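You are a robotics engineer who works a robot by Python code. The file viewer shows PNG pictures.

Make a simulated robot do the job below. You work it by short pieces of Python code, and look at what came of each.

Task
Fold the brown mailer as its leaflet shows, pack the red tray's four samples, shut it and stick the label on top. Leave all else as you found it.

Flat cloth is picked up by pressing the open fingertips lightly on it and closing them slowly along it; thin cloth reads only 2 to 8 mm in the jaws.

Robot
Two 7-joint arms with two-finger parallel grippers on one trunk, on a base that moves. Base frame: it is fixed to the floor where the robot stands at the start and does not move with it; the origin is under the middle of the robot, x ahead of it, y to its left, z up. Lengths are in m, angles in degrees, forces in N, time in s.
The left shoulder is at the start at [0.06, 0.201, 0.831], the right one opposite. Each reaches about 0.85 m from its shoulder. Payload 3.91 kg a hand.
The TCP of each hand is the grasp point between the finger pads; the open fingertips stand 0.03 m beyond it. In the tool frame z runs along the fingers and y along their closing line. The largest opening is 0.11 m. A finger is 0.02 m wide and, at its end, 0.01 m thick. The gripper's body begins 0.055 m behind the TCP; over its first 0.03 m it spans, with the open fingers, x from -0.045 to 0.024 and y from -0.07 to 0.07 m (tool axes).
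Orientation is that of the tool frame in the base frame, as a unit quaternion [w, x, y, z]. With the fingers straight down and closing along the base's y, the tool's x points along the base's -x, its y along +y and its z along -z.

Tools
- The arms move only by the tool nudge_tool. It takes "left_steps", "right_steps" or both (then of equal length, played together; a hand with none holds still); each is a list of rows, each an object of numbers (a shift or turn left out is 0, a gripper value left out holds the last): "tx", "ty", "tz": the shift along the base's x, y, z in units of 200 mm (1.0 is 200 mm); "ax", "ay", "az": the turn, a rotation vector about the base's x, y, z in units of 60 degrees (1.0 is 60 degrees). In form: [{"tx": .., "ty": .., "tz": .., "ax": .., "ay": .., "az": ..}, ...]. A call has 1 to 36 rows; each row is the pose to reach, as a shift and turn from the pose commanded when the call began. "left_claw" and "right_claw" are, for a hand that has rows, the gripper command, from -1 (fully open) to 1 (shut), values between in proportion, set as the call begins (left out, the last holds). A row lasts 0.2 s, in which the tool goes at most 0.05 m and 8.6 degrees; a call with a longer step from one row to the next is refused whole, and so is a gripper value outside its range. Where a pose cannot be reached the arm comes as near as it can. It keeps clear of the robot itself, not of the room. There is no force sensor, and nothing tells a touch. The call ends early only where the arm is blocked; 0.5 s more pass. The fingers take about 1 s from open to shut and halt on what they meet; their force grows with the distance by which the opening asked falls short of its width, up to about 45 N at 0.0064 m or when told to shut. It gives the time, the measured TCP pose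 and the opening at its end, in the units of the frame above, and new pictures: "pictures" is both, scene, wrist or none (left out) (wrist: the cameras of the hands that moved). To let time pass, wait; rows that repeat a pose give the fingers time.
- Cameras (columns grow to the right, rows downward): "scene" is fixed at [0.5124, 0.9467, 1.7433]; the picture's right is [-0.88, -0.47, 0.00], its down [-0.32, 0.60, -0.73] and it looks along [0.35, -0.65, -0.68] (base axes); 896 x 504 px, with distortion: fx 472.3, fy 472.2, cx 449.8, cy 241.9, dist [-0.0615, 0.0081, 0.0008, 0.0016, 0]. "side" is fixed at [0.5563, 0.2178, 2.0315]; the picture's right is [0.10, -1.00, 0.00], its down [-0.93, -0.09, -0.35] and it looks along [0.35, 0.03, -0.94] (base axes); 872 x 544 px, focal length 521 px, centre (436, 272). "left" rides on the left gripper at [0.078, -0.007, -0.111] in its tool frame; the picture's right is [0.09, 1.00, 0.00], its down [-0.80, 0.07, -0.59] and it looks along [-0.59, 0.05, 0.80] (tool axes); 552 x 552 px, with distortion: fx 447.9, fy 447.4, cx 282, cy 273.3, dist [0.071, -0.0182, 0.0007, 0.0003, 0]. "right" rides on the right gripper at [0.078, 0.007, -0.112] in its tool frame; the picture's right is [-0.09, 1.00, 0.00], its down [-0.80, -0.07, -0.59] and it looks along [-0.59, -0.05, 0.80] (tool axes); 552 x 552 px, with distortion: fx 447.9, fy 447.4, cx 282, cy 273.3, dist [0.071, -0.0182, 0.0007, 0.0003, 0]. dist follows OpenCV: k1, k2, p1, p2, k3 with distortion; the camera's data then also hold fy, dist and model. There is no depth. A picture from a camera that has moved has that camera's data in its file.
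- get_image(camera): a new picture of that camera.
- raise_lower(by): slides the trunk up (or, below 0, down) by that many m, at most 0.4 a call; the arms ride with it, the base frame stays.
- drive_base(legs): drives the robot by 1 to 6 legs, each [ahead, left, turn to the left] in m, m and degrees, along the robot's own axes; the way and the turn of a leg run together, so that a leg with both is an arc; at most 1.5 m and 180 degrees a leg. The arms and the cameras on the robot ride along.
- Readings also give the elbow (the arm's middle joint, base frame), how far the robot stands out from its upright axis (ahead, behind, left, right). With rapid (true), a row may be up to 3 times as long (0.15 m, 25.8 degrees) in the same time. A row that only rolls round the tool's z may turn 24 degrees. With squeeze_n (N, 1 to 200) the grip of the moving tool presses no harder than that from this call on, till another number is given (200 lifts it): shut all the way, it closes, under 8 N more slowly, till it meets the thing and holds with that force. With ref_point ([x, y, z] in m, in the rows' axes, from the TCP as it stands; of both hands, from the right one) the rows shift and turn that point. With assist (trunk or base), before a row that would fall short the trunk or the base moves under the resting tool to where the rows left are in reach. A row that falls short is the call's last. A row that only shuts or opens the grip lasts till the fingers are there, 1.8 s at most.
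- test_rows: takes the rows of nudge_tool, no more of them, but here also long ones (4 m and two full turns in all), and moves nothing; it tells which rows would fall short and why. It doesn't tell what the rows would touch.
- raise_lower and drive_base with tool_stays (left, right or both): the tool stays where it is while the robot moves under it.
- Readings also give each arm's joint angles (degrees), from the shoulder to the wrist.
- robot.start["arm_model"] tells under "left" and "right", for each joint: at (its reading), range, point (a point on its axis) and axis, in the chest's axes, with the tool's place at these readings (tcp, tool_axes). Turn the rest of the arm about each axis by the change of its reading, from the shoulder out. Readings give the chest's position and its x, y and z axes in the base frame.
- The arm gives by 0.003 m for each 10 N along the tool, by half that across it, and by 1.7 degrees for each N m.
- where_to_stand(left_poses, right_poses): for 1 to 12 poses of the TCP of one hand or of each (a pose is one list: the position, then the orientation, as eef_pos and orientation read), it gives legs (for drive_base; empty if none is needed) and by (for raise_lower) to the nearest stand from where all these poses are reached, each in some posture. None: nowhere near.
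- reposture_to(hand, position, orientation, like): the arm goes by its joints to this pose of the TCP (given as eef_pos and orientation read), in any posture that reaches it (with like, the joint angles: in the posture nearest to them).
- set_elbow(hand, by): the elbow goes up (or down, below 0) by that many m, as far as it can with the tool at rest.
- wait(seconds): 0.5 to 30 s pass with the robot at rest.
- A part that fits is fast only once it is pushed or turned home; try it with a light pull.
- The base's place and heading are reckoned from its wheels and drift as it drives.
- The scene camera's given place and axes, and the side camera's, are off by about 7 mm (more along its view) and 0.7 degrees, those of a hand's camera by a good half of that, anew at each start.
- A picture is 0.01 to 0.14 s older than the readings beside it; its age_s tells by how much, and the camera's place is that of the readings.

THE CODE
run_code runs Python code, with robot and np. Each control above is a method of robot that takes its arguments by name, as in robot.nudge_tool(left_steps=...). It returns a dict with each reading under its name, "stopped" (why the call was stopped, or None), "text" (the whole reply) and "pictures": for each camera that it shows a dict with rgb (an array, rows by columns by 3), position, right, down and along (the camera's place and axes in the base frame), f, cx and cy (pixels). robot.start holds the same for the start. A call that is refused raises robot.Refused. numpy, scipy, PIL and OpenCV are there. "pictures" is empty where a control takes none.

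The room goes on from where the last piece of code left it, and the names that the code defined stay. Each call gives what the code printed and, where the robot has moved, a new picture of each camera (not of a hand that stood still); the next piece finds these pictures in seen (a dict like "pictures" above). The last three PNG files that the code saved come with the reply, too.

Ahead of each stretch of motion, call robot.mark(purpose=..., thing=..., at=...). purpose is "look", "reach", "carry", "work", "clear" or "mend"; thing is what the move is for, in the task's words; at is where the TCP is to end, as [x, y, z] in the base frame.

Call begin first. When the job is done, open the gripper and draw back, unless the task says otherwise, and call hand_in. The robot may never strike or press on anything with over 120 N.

Request:
begin()

```text
The code runs in /workdir/runs/start0.
time: 0.0
left_eef_pos: [0.3433, 0.3492, 0.9311]
left_orientation: [0.0, 0.0, 1.0, -0.001]
left_opening: 0.1099
left_joint angles: [9.5, -4.8, 2.5, 94.6, -19.7, 87.7, -6.6]
left_elbow: [0.0321, 0.3138, 1.1491]
right_eef_pos: [0.4447, 0.0093, 0.9329]
right_orientation: [0.0, 0.0, 1.0, -0.001]
right_opening: 0.1102
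right_joint angles: [-32.6, 33.3, 9.5, 69.3, -20.2, 91.3, 43.1]
right_elbow: [0.2146, -0.2042, 1.1292]
trunk travel left (down, up): [-0.275, 0.315]
robot x, y, heading: [-0.0005, 0.0013, 0.2]
stands out: [0.498, 0.287, 0.419, 0.297]
chest position: [0.0003, 0.0004, 0.8314]
chest axes: [[1.0, 0.0, -0.0014], [0.0, 1.0, -0.0008], [0.0014, 0.0008, 1.0]]
at 0 s; pictures: scene, right, left, side
```

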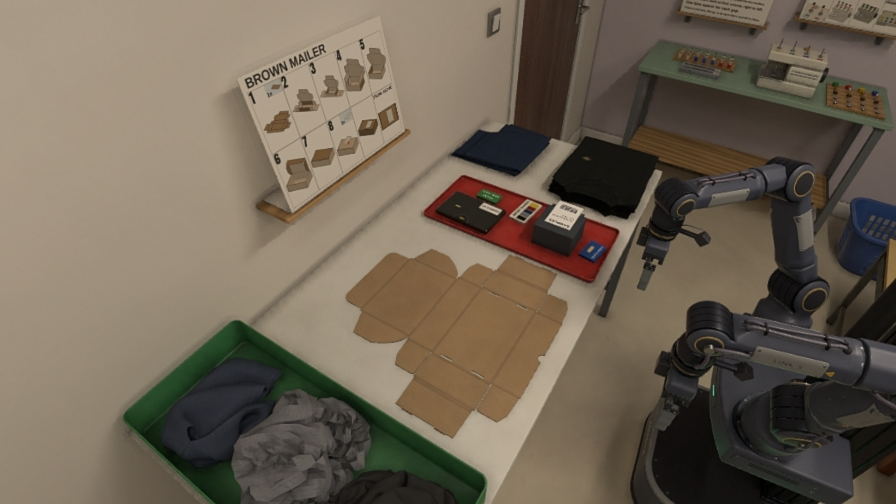

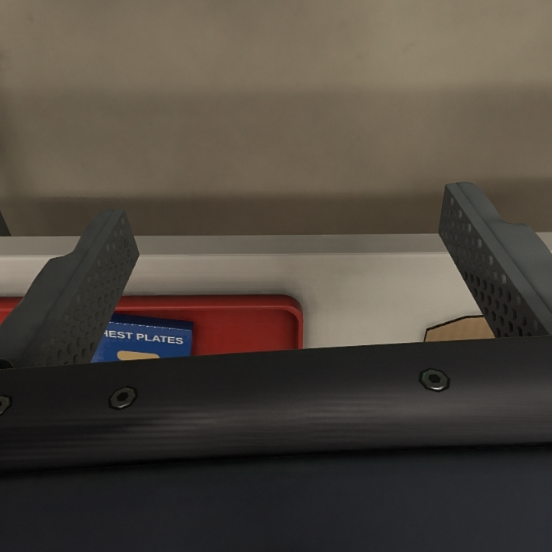

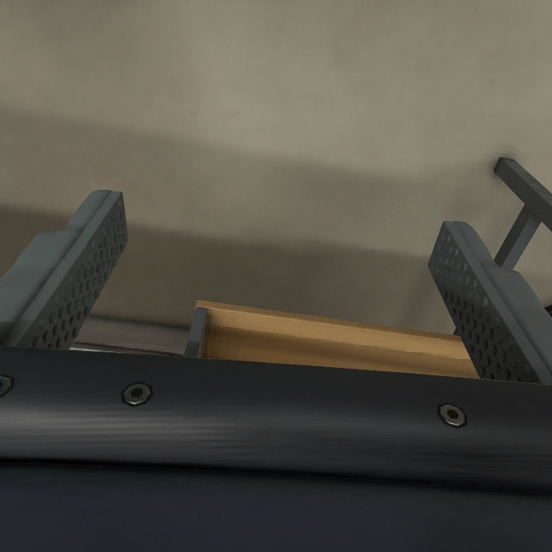

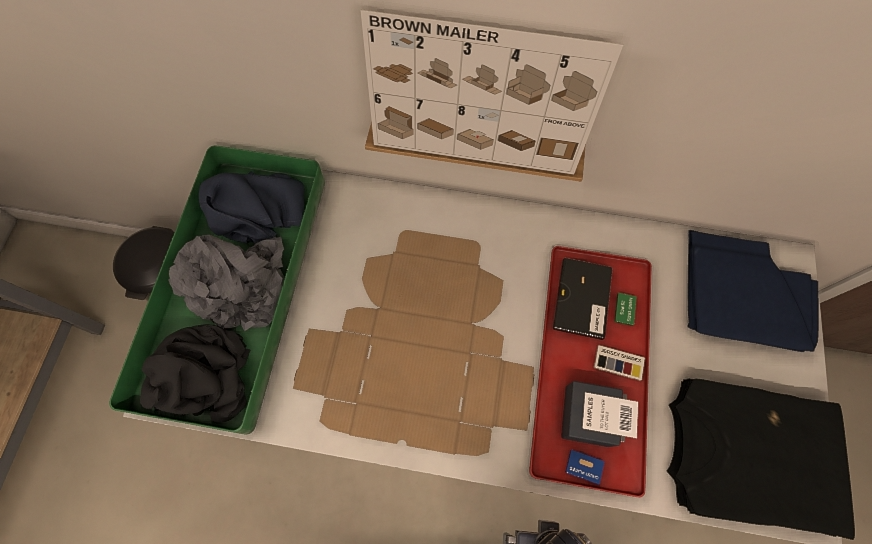

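```python
import numpy as np, cv2
from PIL import Image
S=robot.start
print({k:(v if k not in('pictures','text') else None) for k,v in S.items()})
for k,p in S['pictures'].items(): print(k,{a:(b if a!='rgb' else b.shape) for a,b in p.items()})
def crop(p,box,s,name):
    im=p['rgb'] if isinstance(p,dict) else p
    im=Image.fromarray(im).crop(box); im=im.resize((int(im.width*s),int(im.height*s)),Image.LANCZOS); im.save(name)
crop(S['pictures']['side'],(350,0,630,190),5,'a.png')
crop(S['pictures']['scene'],(230,10,420,230),5,'b.png')
crop(S['pictures']['side'],(280,215,680,510),3.5,'c.png')
```

```text
{'stopped': None, 'text': None, 'time': 0.0, 'left_eef_pos': [0.3433, 0.3492, 0.9311], 'left_orientation': [0.0, 0.0, 1.0, -0.001], 'left_opening': 0.1099, 'left_joint angles': [9.5, -4.8, 2.5, 94.6, -19.7, 87.7, -6.6], 'left_elbow': [0.0321, 0.3138, 1.1491], 'right_eef_pos': [0.4447, 0.0093, 0.9329], 'right_orientation': [0.0, 0.0, 1.0, -0.001], 'right_opening': 0.1102, 'right_joint angles': [-32.6, 33.3, 9.5, 69.3, -20.2, 91.3, 43.1], 'right_elbow': [0.2146, -0.2042, 1.1292], 'trunk travel left (down, up)': [-0.275, 0.315], 'robot x, y, heading': [-0.0005, 0.0013, 0.2], 'stands out': [0.498, 0.287, 0.419, 0.297], 'chest position': [0.0003, 0.0004, 0.8314], 'chest axes': [[1.0, 0.0, -0.0014], [0.0, 1.0, -0.0008], [0.0014, 0.0008, 1.0]], 'pictures': None, 'arm_model': {'left': {'at': [9.48, -4.77, 2.53, 94.64, -19.71, 87.72, -6.57], 'range': [[-129.0, 129.0], [-84.0, 118.0], [-147.0, 147.0], [2.0, 152.0], [-164.0, 164.0], [-115.0, 115.0], [-172.0, 172.0]], 'point': [[0.059, 0.1457, -0.1508], [0.0588, 0.2008, 0.0005], [0.0504, 0.234, 0.0959], [0.0307, 0.3117, 0.3185], [0.1298, 0.3231, 0.3147], [0.3404, 0.3474, 0.3067], [0.3405, 0.3475, 0.2366]], 'axis': [[-0.0013, 0.3422, 0.9397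], [-0.1642, 0.9268, -0.3377], [0.0834, -0.3281, -0.941], [-0.1207, 0.934, -0.3364], [-0.9927, -0.1146, 0.038], [-0.1146, 0.9934, 0.0006], [-0.0018, -0.0008, 1.0]], 'slides': [False, False, False, False, False, False, False], 'tcp': [0.3407, 0.3476, 0.1016], 'tool_axes': [[-1.0, -0.0001, -0.0018], [-0.0001, 1.0, 0.0008], [0.0018, 0.0008, -1.0]]}, 'right': {'at': [-32.63, 33.3, 9.46, 69.34, -20.17, 91.34, 43.14], 'range': [[-129.0, 129.0], [-84.0, 118.0], [-147.0, 147.0], [2.0, 152.0], [-164.0, 164.0], [-115.0, 115.0], [-172.0, 172.0]], 'point': [[0.059, -0.1468, -0.151], [0.0588, -0.2021, 0.0001], [0.1056, -0.203, 0.0901], [0.2147, -0.2052, 0.3001], [0.2876, -0.137, 0.3026], [0.4424, 0.008, 0.308], [0.4426, 0.008, 0.238]], 'axis': [[0.0013, 0.3436, -0.9391], [-0.5396, 0.7909, 0.2887], [0.4611, -0.0093, 0.8873], [-0.6481, 0.6795, 0.3439], [0.7298, 0.6832, 0.0254], [-0.6834, 0.7301, -0.001], [0.0022, 0.0008, -1.0]], 'slides': [False, False, False, False, False, False, False], 'tcp': [0.4429, 0.0081, 0.103], 'tool_axes': [[-1.0, 0.0006, -0.0022], [0.0006, 1.0, 0.0008], [0.0022, 0.0008, -1.0]]}}}
scene {'position': array([0.5124, 0.9467, 1.7433]), 'right': array([-0.8819, -0.4714,  0.    ]), 'down': array([-0.3201,  0.5988, -0.7342]), 'along': array([ 0.3461, -0.6475, -0.679 ]), 'f': 472.3, 'cx': 449.8, 'cy': 241.9, 'fy': 472.2, 'dist': array([-0.0615,  0.0081,  0.0008,  0.0016,  0.    ]), 'model': 'radial', 'age_s': 0.052, 'rgb': (504, 896, 3)}
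right {'position': array([0.3667, 0.0143, 1.0446]), 'right': array([ 8.730e-02,  9.962e-01, -3.000e-04]), 'down': array([ 0.8019, -0.0701,  0.5934]), 'along': array([ 0.5911, -0.0521, -0.8049]), 'f': 447.9, 'cx': 282.0, 'cy': 273.3, 'fy': 447.4, 'dist': array([ 0.071 , -0.0182,  0.0007,  0.0003,  0.    ]), 'model': 'radial', 'age_s': 0.052, 'rgb': (552, 552, 3)}
left {'position': array([0.2653, 0.3417, 1.0406]), 'right': array([-0.0863,  0.9963, -0.001 ]), 'down': array([0.8016, 0.07  , 0.5937]), 'along': array([ 0.5915,  0.0505, -0.8047]), 'f': 447.9, 'cx': 282.0, 'cy': 273.3, 'fy': 447.4, 'dist': array([ 0.071 , -0.0182,  0.0007,  0.0003,  0.    ]), 'model': 'radial', 'age_s': 0.047, 'rgb': (552, 552, 3)}
side {'position': array([0.5563, 0.2178, 2.0315]), 'right': array([ 0.0983, -0.9952,  0.    ]), 'down': array([-0.9327, -0.0921, -0.3487]), 'along': array([ 0.347 ,  0.0343, -0.9372]), 'f': 521.1, 'cx': 436.0, 'cy': 272.0, 'age_s': 0.043, 'rgb': (544, 872, 3)}
at 0 s; pictures: a.png, b.png, c.png
```

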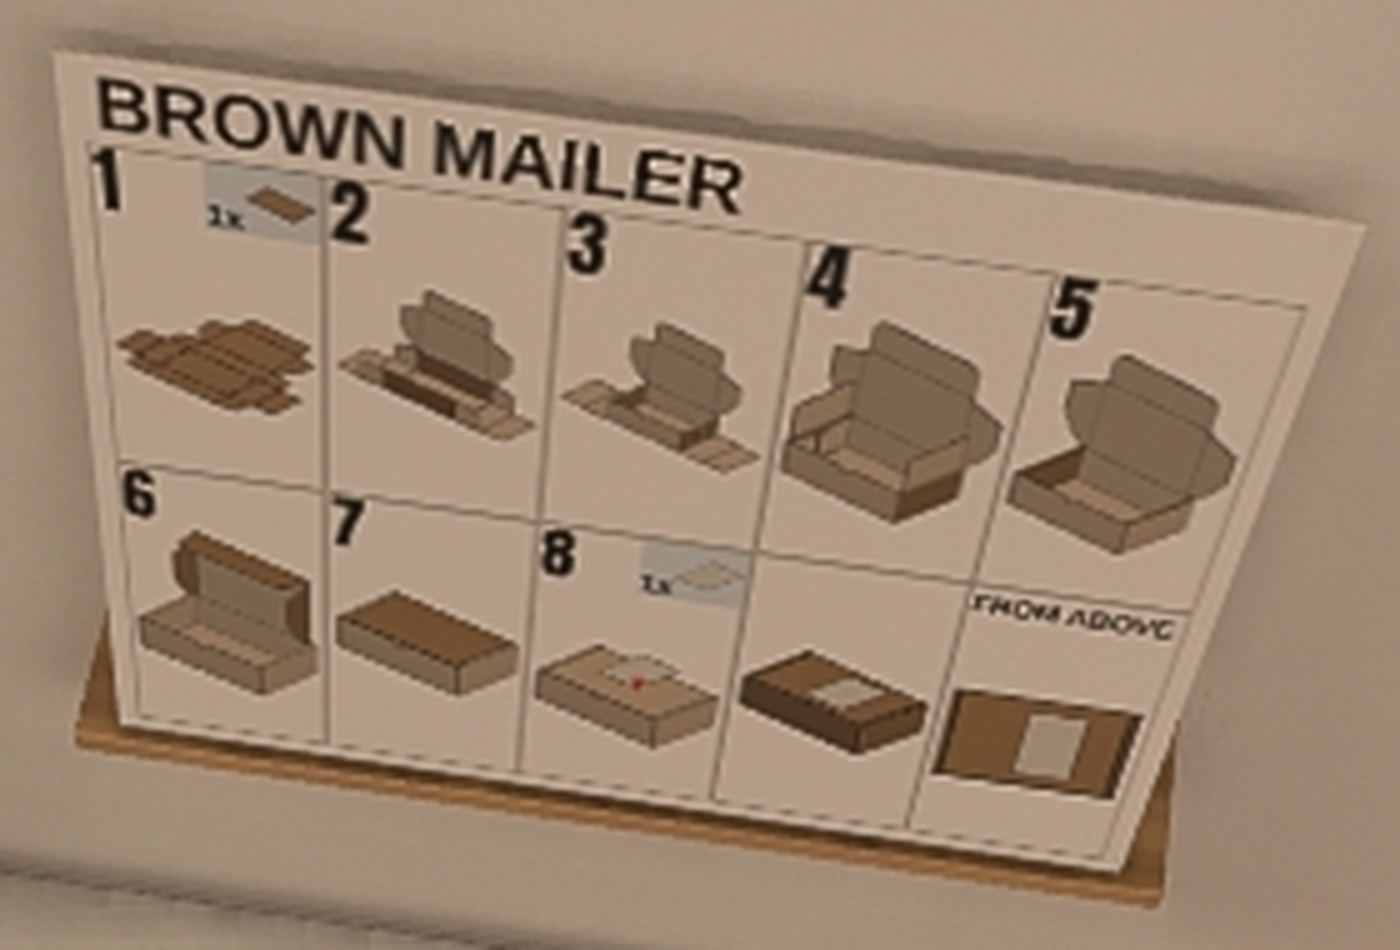

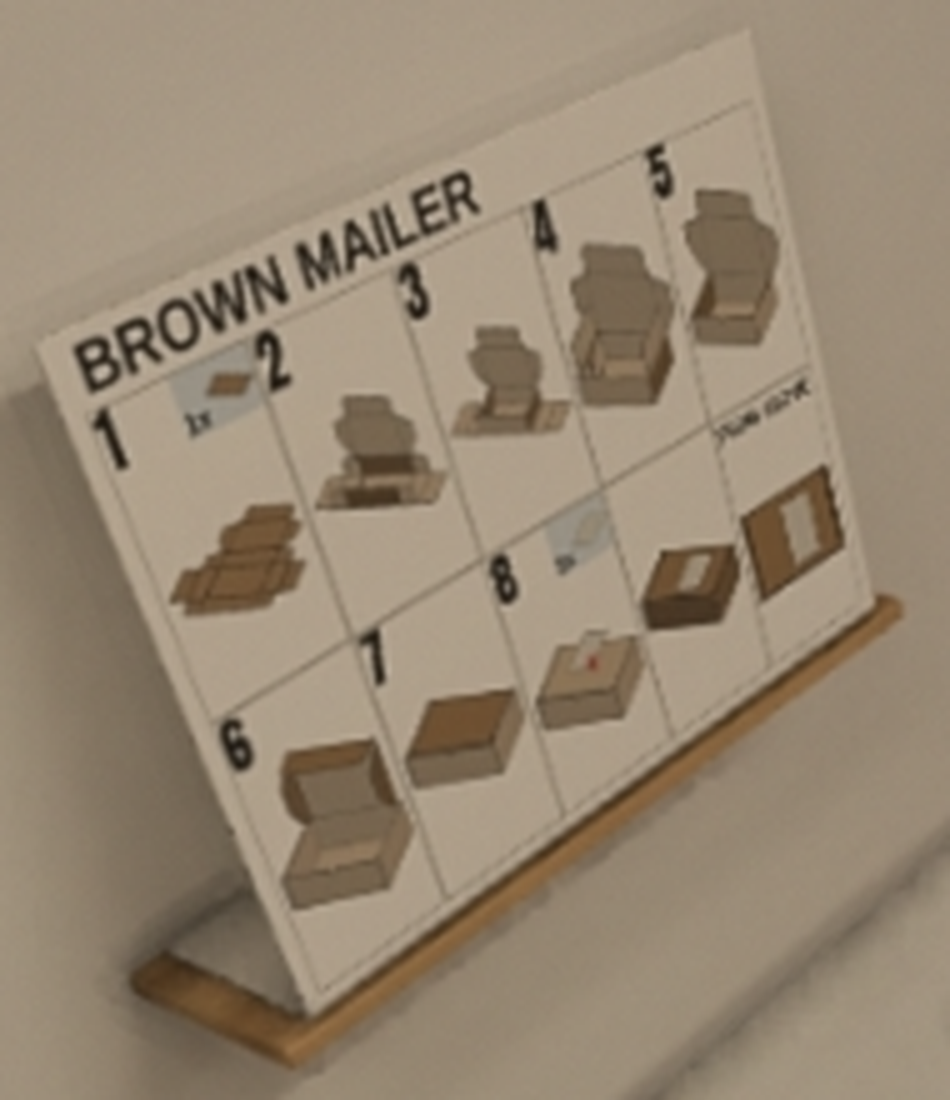

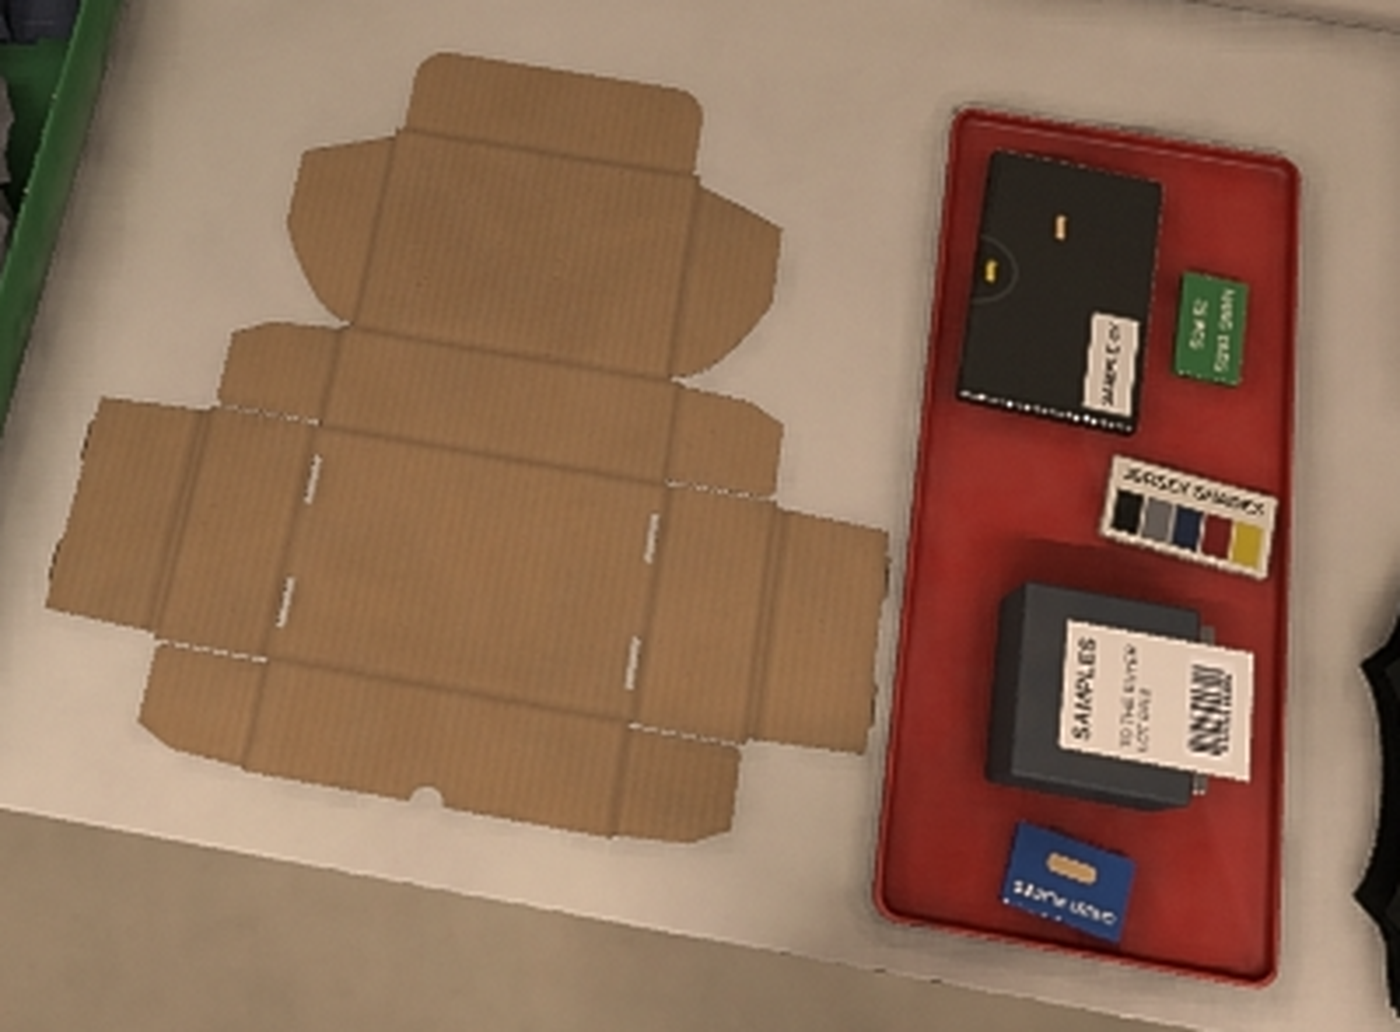

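```python
def avg(cam,n=6):
    ps=[robot.get_image(camera=cam) for _ in range(n)]
    ps=[p['pictures'][cam] for p in ps]
    q=dict(ps[0]); q['rgb']=np.mean([p['rgb'].astype(float) for p in ps],0).round().astype(np.uint8); return q
side0=avg('side'); scene0=avg('scene')
def Kd(p):
    K=np.array([[p['f'],0,p['cx']],[0,p.get('fy',p['f']),p['cy']],[0,0,1.]]); d=np.array(p.get('dist',np.zeros(5)),float); return K,d
def Rm(p): return np.array([p['right'],p['down'],p['along']])
def ray(p,uv):
    K,d=Kd(p); n=cv2.undistortPoints(np.array(uv,float).reshape(-1,1,2),K,d).reshape(-1,2)[0]
    v=Rm(p).T@np.array([n[0],n[1],1.]); return np.array(p['position']),v/np.linalg.norm(v)
def onz(p,uv,z):
    o,v=ray(p,uv); return o+v*(z-o[2])/v[2]
def proj(p,X):
    X=np.array(X,float).reshape(-1,3); K,d=Kd(p)
    c=(X-p['position'])@Rm(p).T
    uv,_=cv2.projectPoints(c,np.zeros(3),np.zeros(3),K,d); return uv.reshape(-1,2)
def tri(*a):
    A=np.zeros((3,3));b=np.zeros(3);rs=[ray(p,uv) for p,uv in a]
    for o,v in rs:
        M=np.eye(3)-np.outer(v,v);A+=M;b+=M@o
    X=np.linalg.solve(A,b); return X,[round(float(np.linalg.norm(np.cross(X-o,v))),4) for o,v in rs]
def gcrop(p,box,s,name,step=10):
    im=np.array(Image.fromarray(p['rgb']).crop(box).resize((int((box[2]-box[0])*s),int((box[3]-box[1])*s)),Image.BICUBIC))
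    for u in range((box[0]//step+1)*step,box[2],step):
        x=int((u-box[0]+.5)*s); cv2.line(im,(x,0),(x,8),(255,255,0),1)
        if u%(2*step)==0: cv2.putText(im,str(u),(x-12,22),0,.4,(255,255,0),1)
    for v in range((box[1]//step+1)*step,box[3],step):
        y=int((v-box[1]+.5)*s); cv2.line(im,(0,y),(8,y),(255,255,0),1)
        if v%(2*step)==0: cv2.putText(im,str(v),(10,y+4),0,.4,(255,255,0),1)
    Image.fromarray(im).save(name)
gcrop(scene0,(330,230,600,450),5,'a.png')
gcrop(scene0,(410,160,640,300),6,'b.png')
gcrop(side0,(280,220,550,470),5,'c.png')
```

```text
at 0 s; pictures: a.png, b.png, c.png
```

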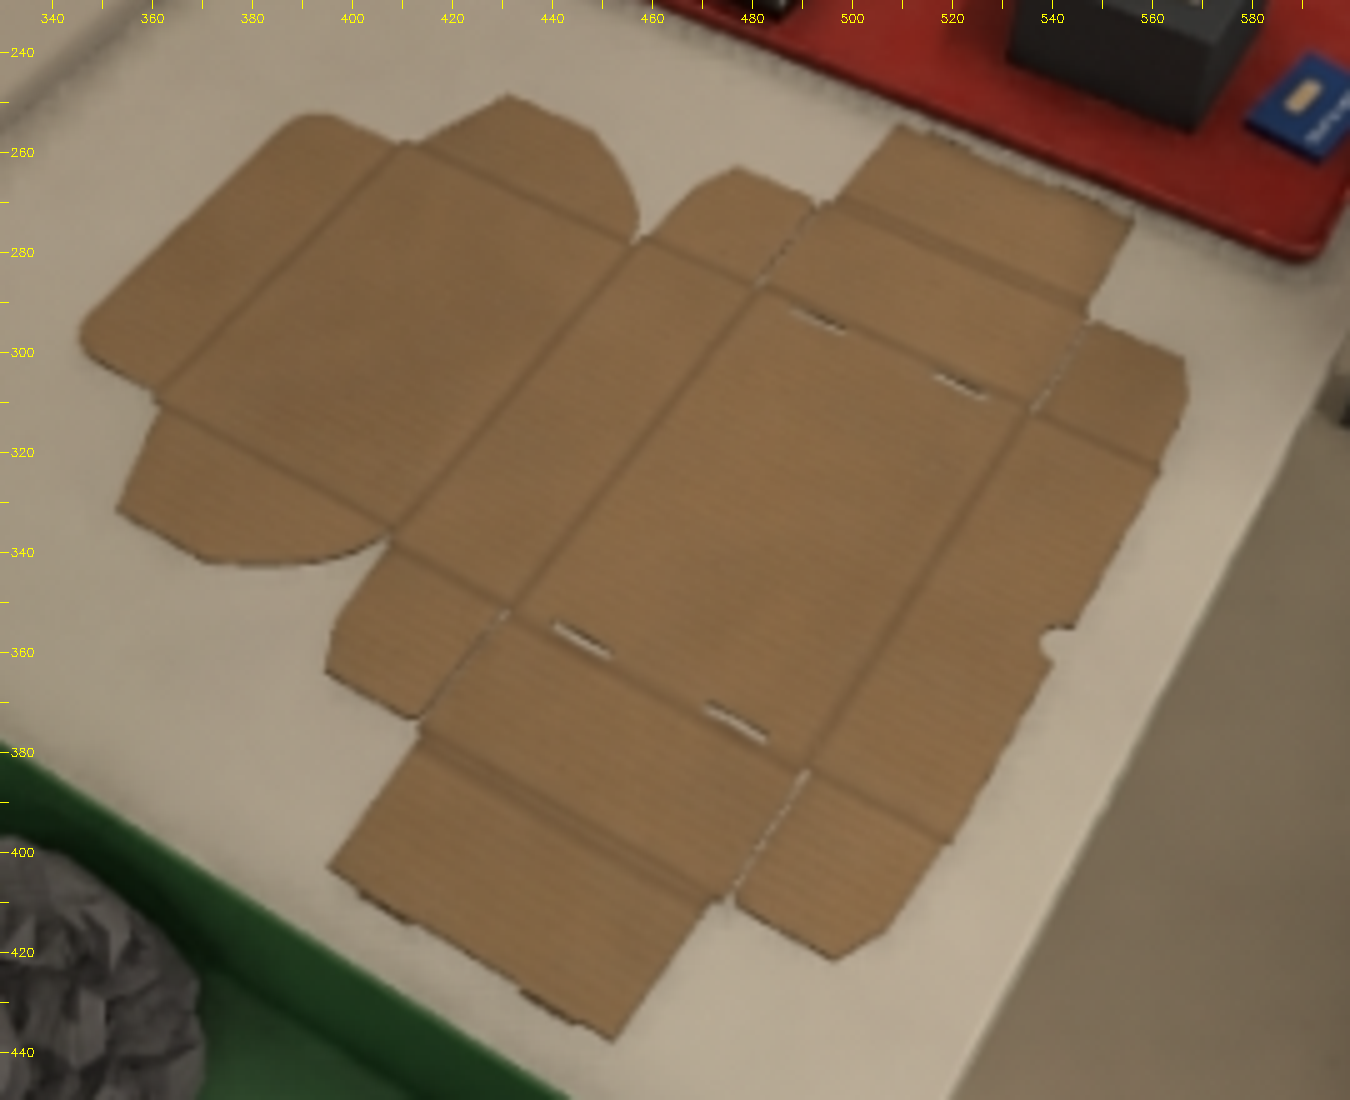

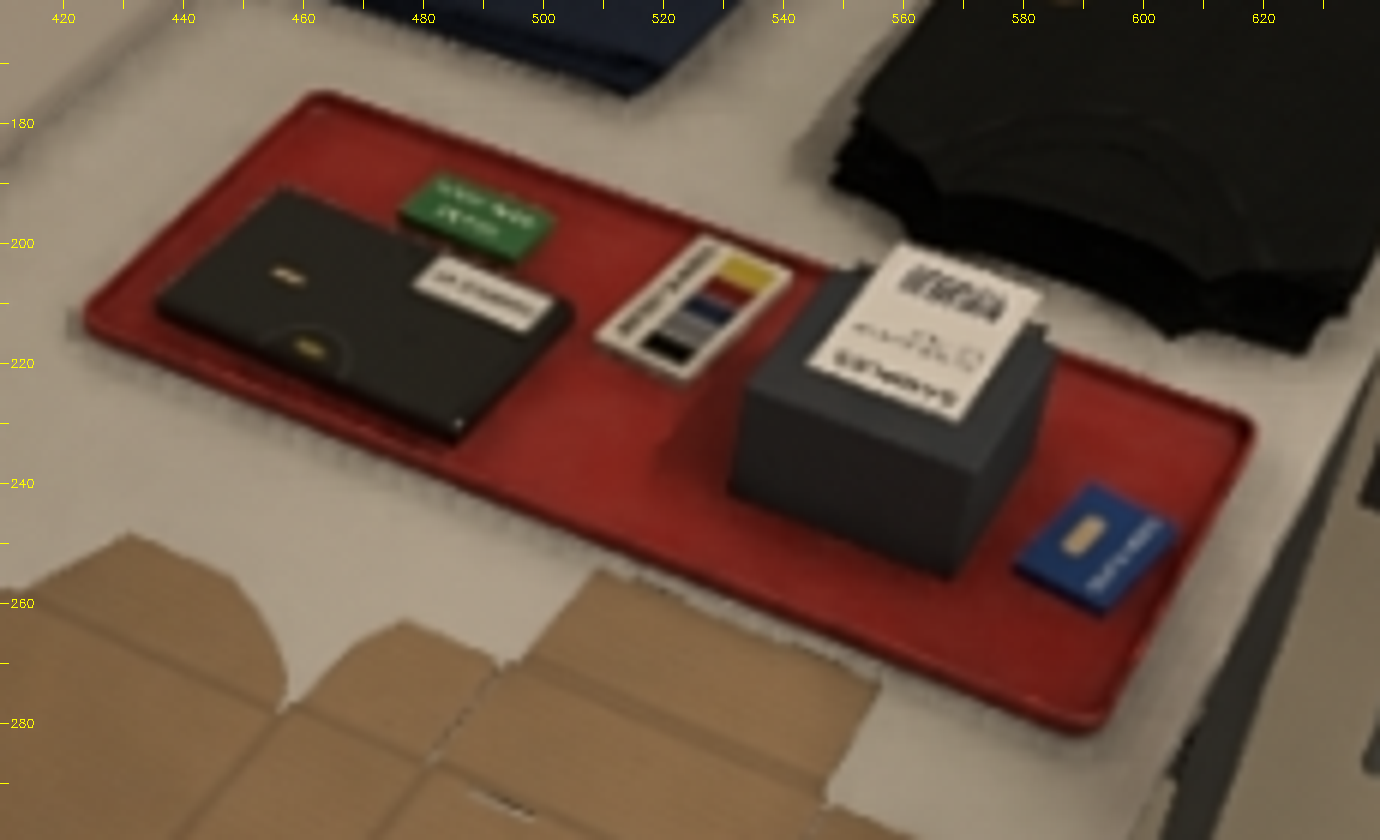

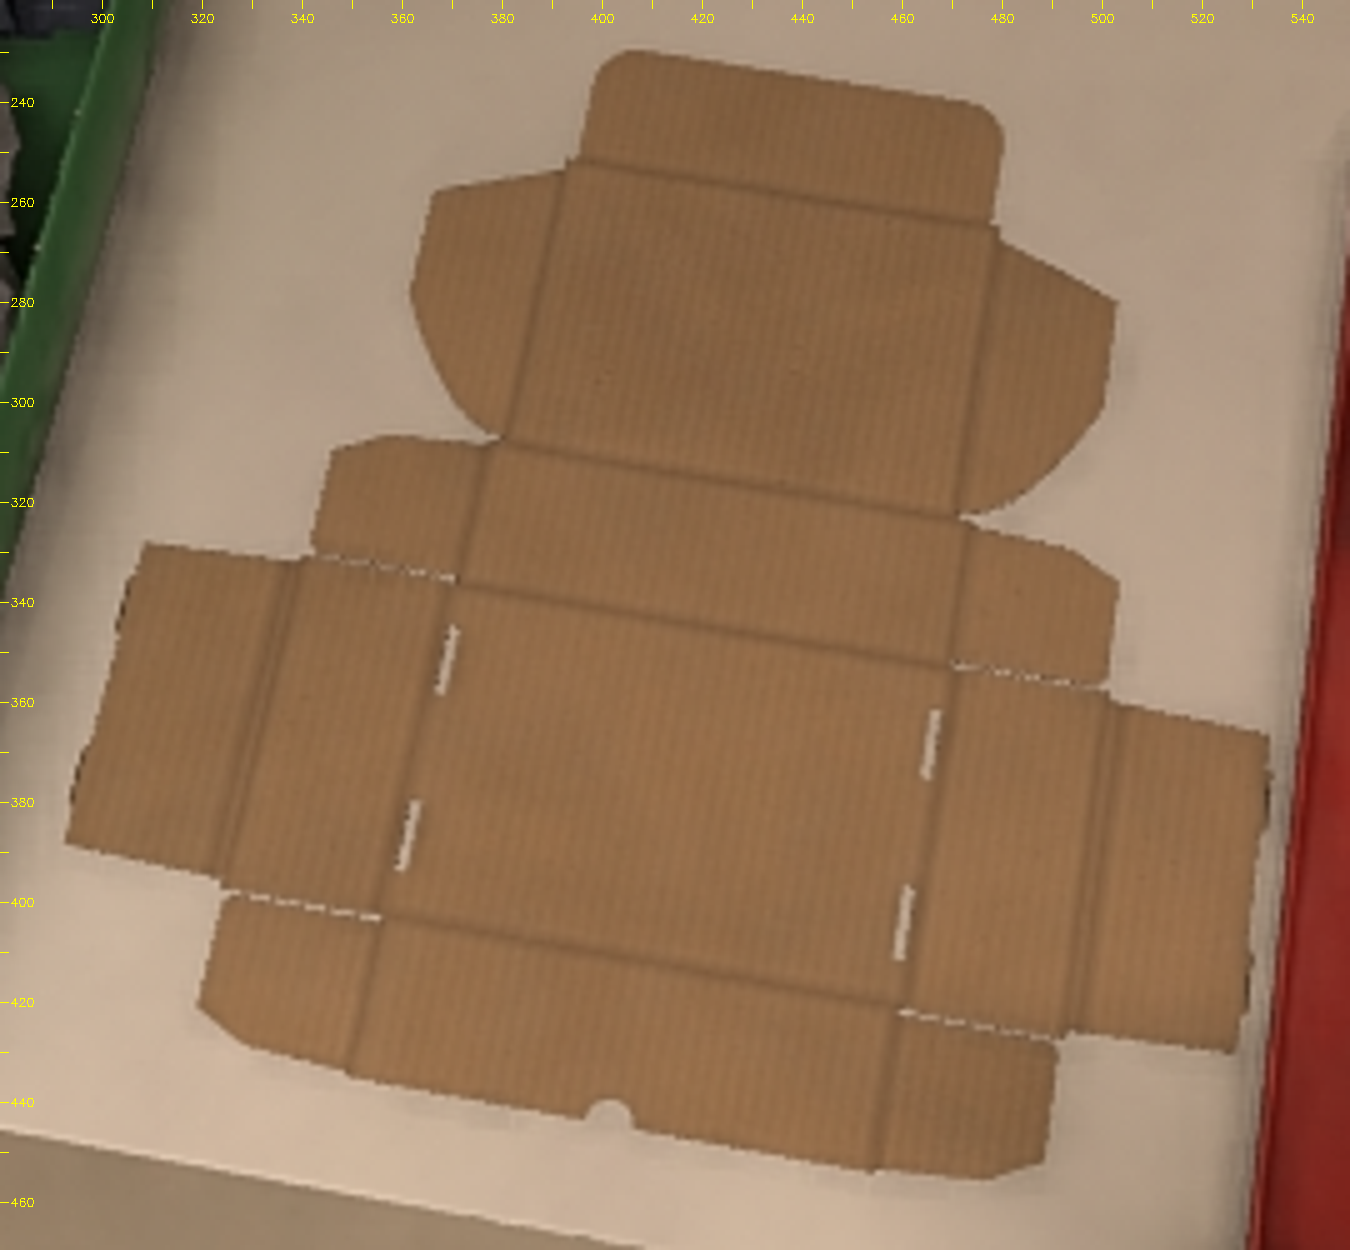

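```python
def cp(box0,s,xy): return (box0[0]+xy[0]/s-.5, box0[1]+xy[1]/s-.5)
C={'sLf0':((455,625),(554,624)),'sLf1':((440,694),(609,655)),'sLn0':((416,801),(707,706)),'sLn1':((401,871),(768,741)),
'sRf0':((937,710),(791,310)),'sRf1':((926,779),(845,333)),'sRn0':((909,886),(934,374)),'sRn1':((898,960),(986,398)),
'inLf':((145,542),(327,866)),'inLn':((65,842),(614,1043)),'inRf':((1270,734),(899,123)),'inRn':((1236,1053),(1135,217)),
'notch':((610,1099),(1039,642)),'wingL':((434,191),(115,511)),'wingR':((1117,301),(508,93)),'lidL':((567,159),(152,402)),'lidR':((998,227),(412,141)),
'earLb':((332,451),(325,671)),'earRb':((1119,582),(739,166)),'earLf':((198,1005),(835,962)),'earRf':((1044,1161),(1185,357)),
'baseLb':((458,583),(512,612)),'baseRb':((952,665),(760,286)),'baseLf':((382,916),(808,769)),'baseRf':((900,1010),(1031,412)),
'fwL':((348,1074),(951,843)),'fwR':((875,1171),(1160,471)),'bwL':((502,440),(391,535)),'bwR':((958,516),(634,242))}
P={}
for k,(a,b) in C.items():
    X,e=tri((side0,cp((280,220),5,a)),(scene0,cp((330,230),5,b))); P[k]=X; print(k,X.round(4),e)
```

```text
sLf0 [0.8199 0.4021 0.8039] [0.0084, 0.0084]
sLf1 [0.7879 0.4046 0.8038] [0.0099, 0.0099]
sLn0 [0.7363 0.4081 0.8049] [0.0094, 0.0094]
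sLn1 [0.7044 0.4104 0.8034] [0.0097, 0.0097]
sRf0 [0.8043 0.1691 0.7987] [0.0097, 0.0097]
sRf1 [0.7715 0.1719 0.8007] [0.0103, 0.0103]
sRn0 [0.7208 0.1755 0.8007] [0.0094, 0.0094]
sRn1 [0.6891 0.1781 0.8014] [0.0115, 0.0115]
inLf [0.8453 0.5568 0.8064] [0.0087, 0.0087]
inLn [0.7007 0.5672 0.8055] [0.0086, 0.0086]
inRf [0.8087 0.0113 0.799 ] [0.0101, 0.0101]
inRn [0.6631 0.0226 0.8037] [0.0113, 0.0113]
notch [0.6149 0.3018 0.8002] [0.0105, 0.0105]
wingL [1.0415 0.4457 0.8008] [0.008, 0.008]
wingR [1.0189 0.0954 0.7984] [0.0096, 0.0096]
lidL [1.0665 0.3806 0.7993] [0.0081, 0.0081]
lidR [1.049  0.1574 0.8008] [0.0068, 0.0068]
earLb [0.8997 0.4746 0.8046] [0.0086, 0.0086]
earRb [0.8745 0.0866 0.7996] [0.0097, 0.0097]
earLf [0.6354 0.4928 0.8049] [0.0091, 0.0091]
earRf [0.608  0.1058 0.8037] [0.0109, 0.0109]
baseLb [0.8412 0.4041 0.8012] [0.0086, 0.0086]
baseRb [0.8255 0.1638 0.8014] [0.0093, 0.0093]
baseLf [0.6828 0.4157 0.8049] [0.0093, 0.0093]
baseRf [0.6665 0.1751 0.8005] [0.0107, 0.0107]
fwL [0.6128 0.42   0.806 ] [0.0095, 0.0095]
fwR [0.5964 0.1803 0.8009] [0.0108, 0.0108]
bwL [0.9148 0.393  0.8002] [0.0087, 0.0087]
bwR [0.8993 0.1666 0.8005] [0.0096, 0.0096]
at 0 s; pictures: none, as the robot has not moved
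```

```python
def rect(p,z,xr,yr,res,name=None,grid=0.05,F=None):
    # top view: up=+x, left=+y ; F optional 4x4 frame
    xs=np.arange(xr[1],xr[0],-res); ys=np.arange(yr[1],yr[0],-res)
    X,Y=np.meshgrid(xs,ys,indexing='ij'); Q=np.stack([X,Y,np.full_like(X,z)],-1).reshape(-1,3)
    if F is not None: Q=Q@F[:3,:3].T+F[:3,3]
    c=(Q-p['position'])@Rm(p).T; K,d=Kd(p); a=c[:,0]/c[:,2]; b=c[:,1]/c[:,2]; r2=a*a+b*b
    k=1+d[0]*r2+d[1]*r2*r2; a2=a*k+2*d[2]*a*b+d[3]*(r2+2*a*a); b2=b*k+d[2]*(r2+2*b*b)+2*d[3]*a*b
    u=K[0,0]*a2+K[0,2]; v=K[1,1]*b2+K[1,2]; bad=(c[:,2]<=0)|(r2>1.6); u[bad]=-9; v[bad]=-9
    im=cv2.remap(p['rgb'],u.reshape(X.shape).astype(np.float32),v.reshape(X.shape).astype(np.float32),cv2.INTER_CUBIC)
    if grid:
        for g in np.arange(np.ceil(xr[0]/grid)*grid,xr[1],grid):
            r=int(round((xr[1]-g)/res)); cv2.putText(im,'%.2f'%g,(2,r+4),0,.4,(255,255,0),1)
            for h in np.arange(np.ceil(yr[0]/grid)*grid,yr[1],grid):
                cv2.drawMarker(im,(int(round((yr[1]-h)/res)),r),(0,255,255),cv2.MARKER_CROSS,6,1)
        for h in np.arange(np.ceil(yr[0]/grid)*grid,yr[1],grid):
            cv2.putText(im,'%.2f'%h,(int((yr[1]-h)/res)-14,12),0,.4,(255,255,0),1)
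    if name: Image.fromarray(im).save(name)
    return im
rect(side0,0.8,(0.48,1.25),(-0.35,0.75),0.0008,'a.png')
rect(scene0,0.8,(0.48,1.25),(-0.35,0.75),0.0008,'b.png')
q=dict(scene0); q['rgb']=(255*(scene0['rgb']/255.)**0.6).astype(np.uint8)
for X in [S['left_eef_pos'],S['right_eef_pos'],[0,0,0],[0.3,0,0],[0.3,0,0.3],[0.2,0,0.65],[0.06,0.2,0.83],[0.06,-0.2,0.83]]:
    uv=proj(scene0,X)[0]; print(X,uv.round(1),proj(side0,X)[0].round(1)); 
gcrop(q,(590,140,896,504),3.5,'c.png')
```

```text
[0.3433, 0.3492, 0.9311] [677.  396.2] [353.8 580.9]
[0.4447, 0.0093, 0.9329] [656.7 264.8] [540.1 540.2]
[0, 0, 0] [704.  489.8] [485.6 653.6]
[0.3, 0, 0] [620.6 452.2] [491.2 550.9]
[0.3, 0, 0.3] [643.8 413.4] [501.4 566.6]
[0.2, 0, 0.65] [717.6 366.5] [517.4 645.5]
[0.06, 0.2, 0.83] [810.  418.5] [419. 755.]
[0.06, -0.2, 0.83] [806.3 290.9] [639.6 782.5]
at 0 s; pictures: a.png, b.png, c.png
```

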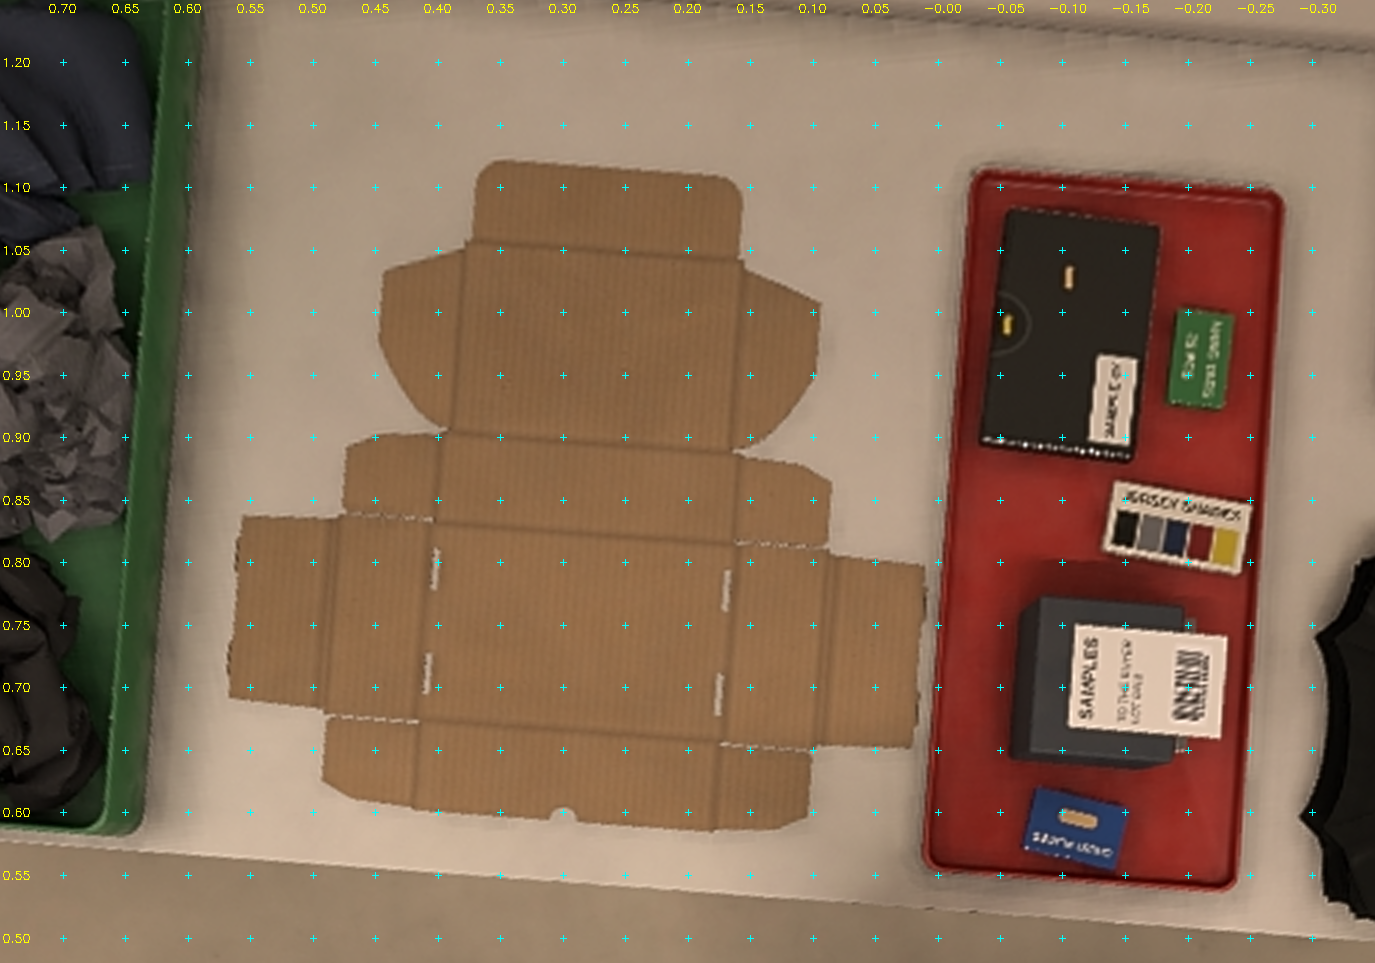

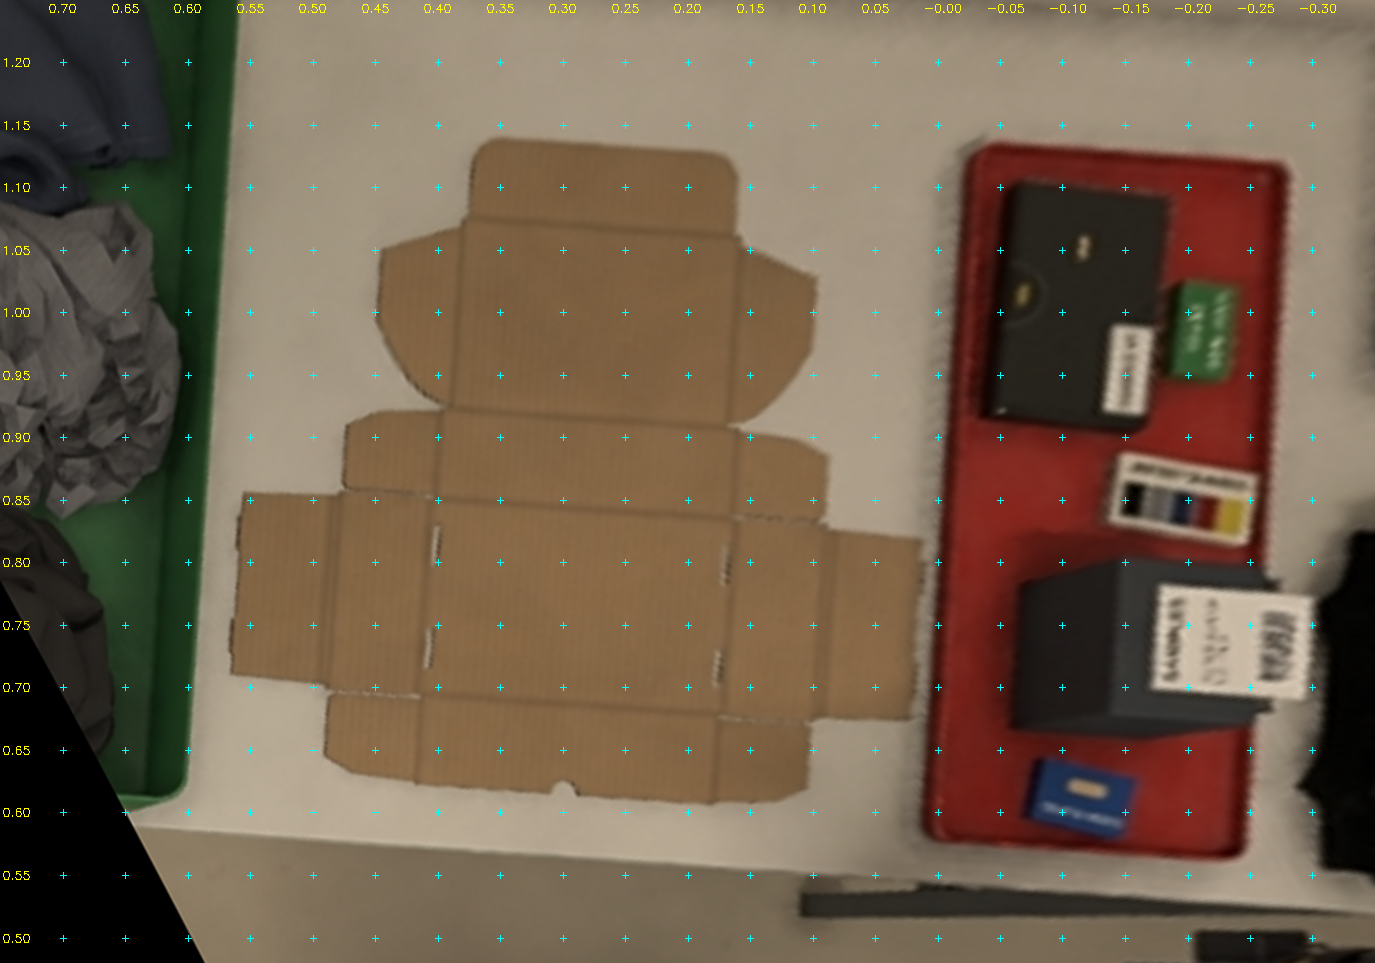

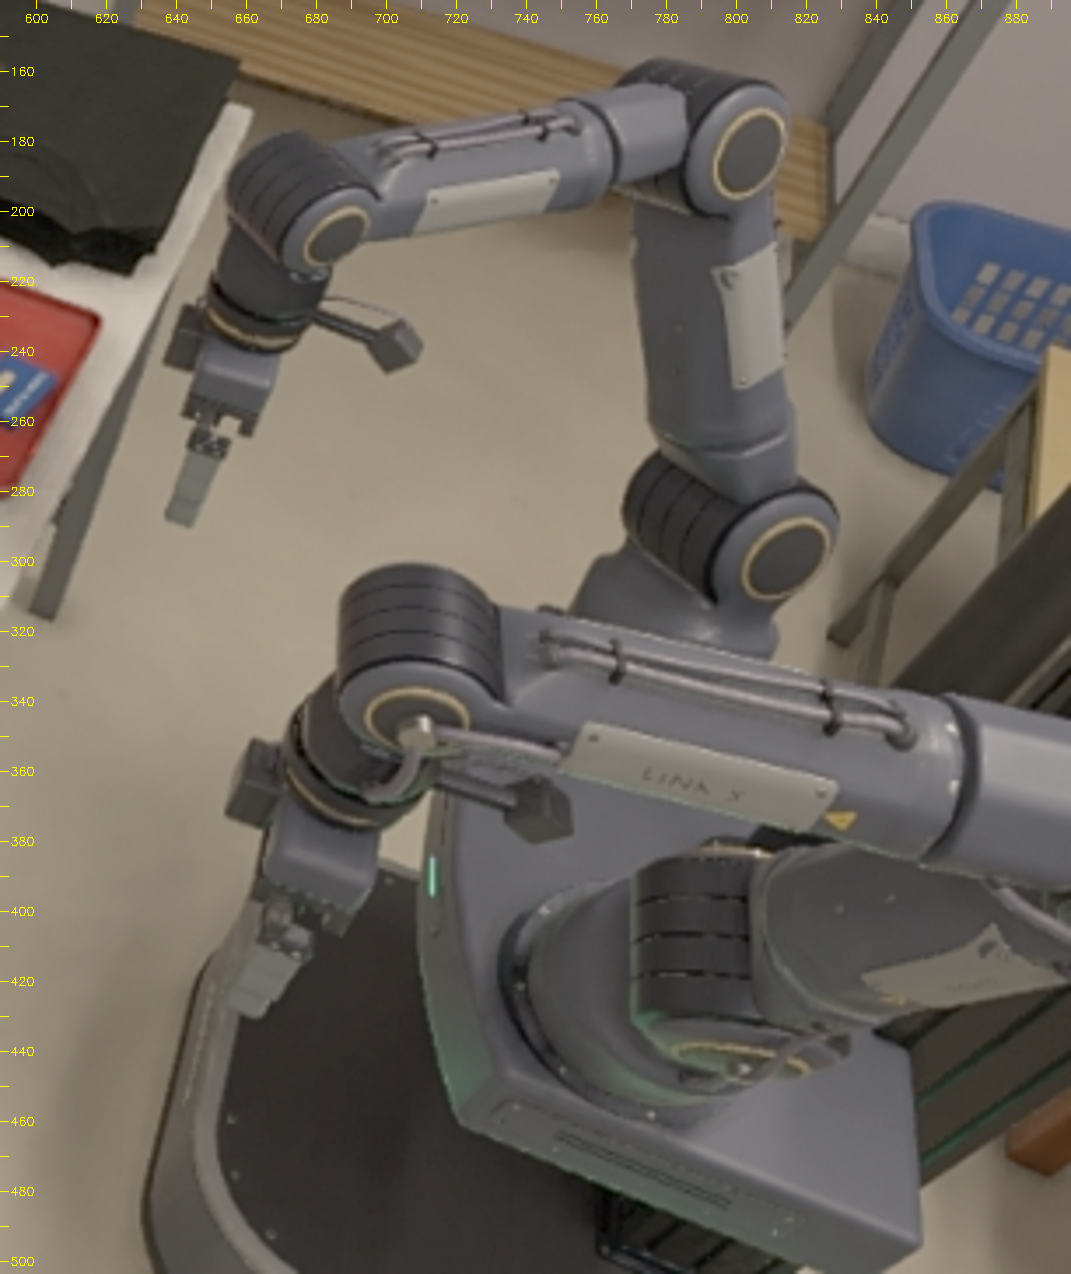

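```python
r0=avg('right',4); l0=avg('left',4)
gcrop(r0,(380,170,552,360),6,'a.png')
gcrop(l0,(20,170,200,360),6,'b.png')
for uv in [(280,253),(280,235),(427,329),(465,316),(303,315)]: print(uv,onz(r0,uv,0.8).round(4))
print(tri((r0,(427,329)),(side0,cp((280,220),5,(1044,1161)))), tri((r0,(427,329)),(scene0,cp((330,230),5,(1185,357)))))
print(tri((r0,(427,329)),(side0,cp((280,220),5,(1044,1161))),(scene0,cp((330,230),5,(1185,357)))))
for uv in [(712,390),(722,458),(730,445),(852,495)]:
    print(uv,[onz(scene0,uv,z).round(3) for z in (0.55,0.6,0.65,0.7)])
for uv in [(645,430),(632,480)]:
    print(uv,[onz(scene0,uv,z).round(3) for z in (0.1,0.2)])
```

```text
(280, 253) [ 0.5297 -0.0014  0.8   ]
(280, 235) [ 5.159e-01 -1.000e-04  8.000e-01]
(427, 329) [0.6067 0.1009 0.8   ]
(465, 316) [0.5959 0.1264 0.8   ]
(303, 315) [0.5853 0.0104 0.8   ]
(array([0.59864828, 0.10174812, 0.80631203]), [0.0036, 0.0036]) (array([0.61705547, 0.10177992, 0.79414169]), [0.0038, 0.0038])
(array([0.60835053, 0.10300502, 0.79883476]), [0.0016, 0.0111, 0.011])
(712, 390) [array([0.177, 0.003, 0.55 ]), array([0.191, 0.043, 0.6  ]), array([0.206, 0.082, 0.65 ]), array([0.22 , 0.122, 0.7  ])]
(722, 458) [array([0.131, 0.196, 0.55 ]), array([0.147, 0.227, 0.6  ]), array([0.163, 0.259, 0.65 ]), array([0.179, 0.29 , 0.7  ])]
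(730, 445) [array([0.115, 0.15 , 0.55 ]), array([0.132, 0.184, 0.6  ]), array([0.149, 0.217, 0.65 ]), array([0.165, 0.25 , 0.7  ])]
(852, 495) [array([-0.173,  0.149,  0.55 ]), array([-0.144,  0.182,  0.6  ]), array([-0.115,  0.215,  0.65 ]), array([-0.087,  0.249,  0.7  ])]
(645, 430) [array([ 0.253, -0.068,  0.1  ]), array([ 0.268, -0.006,  0.2  ])]
(632, 480) [array([0.254, 0.132, 0.1  ]), array([0.27 , 0.181, 0.2  ])]
at 0 s; pictures: a.png, b.png
```

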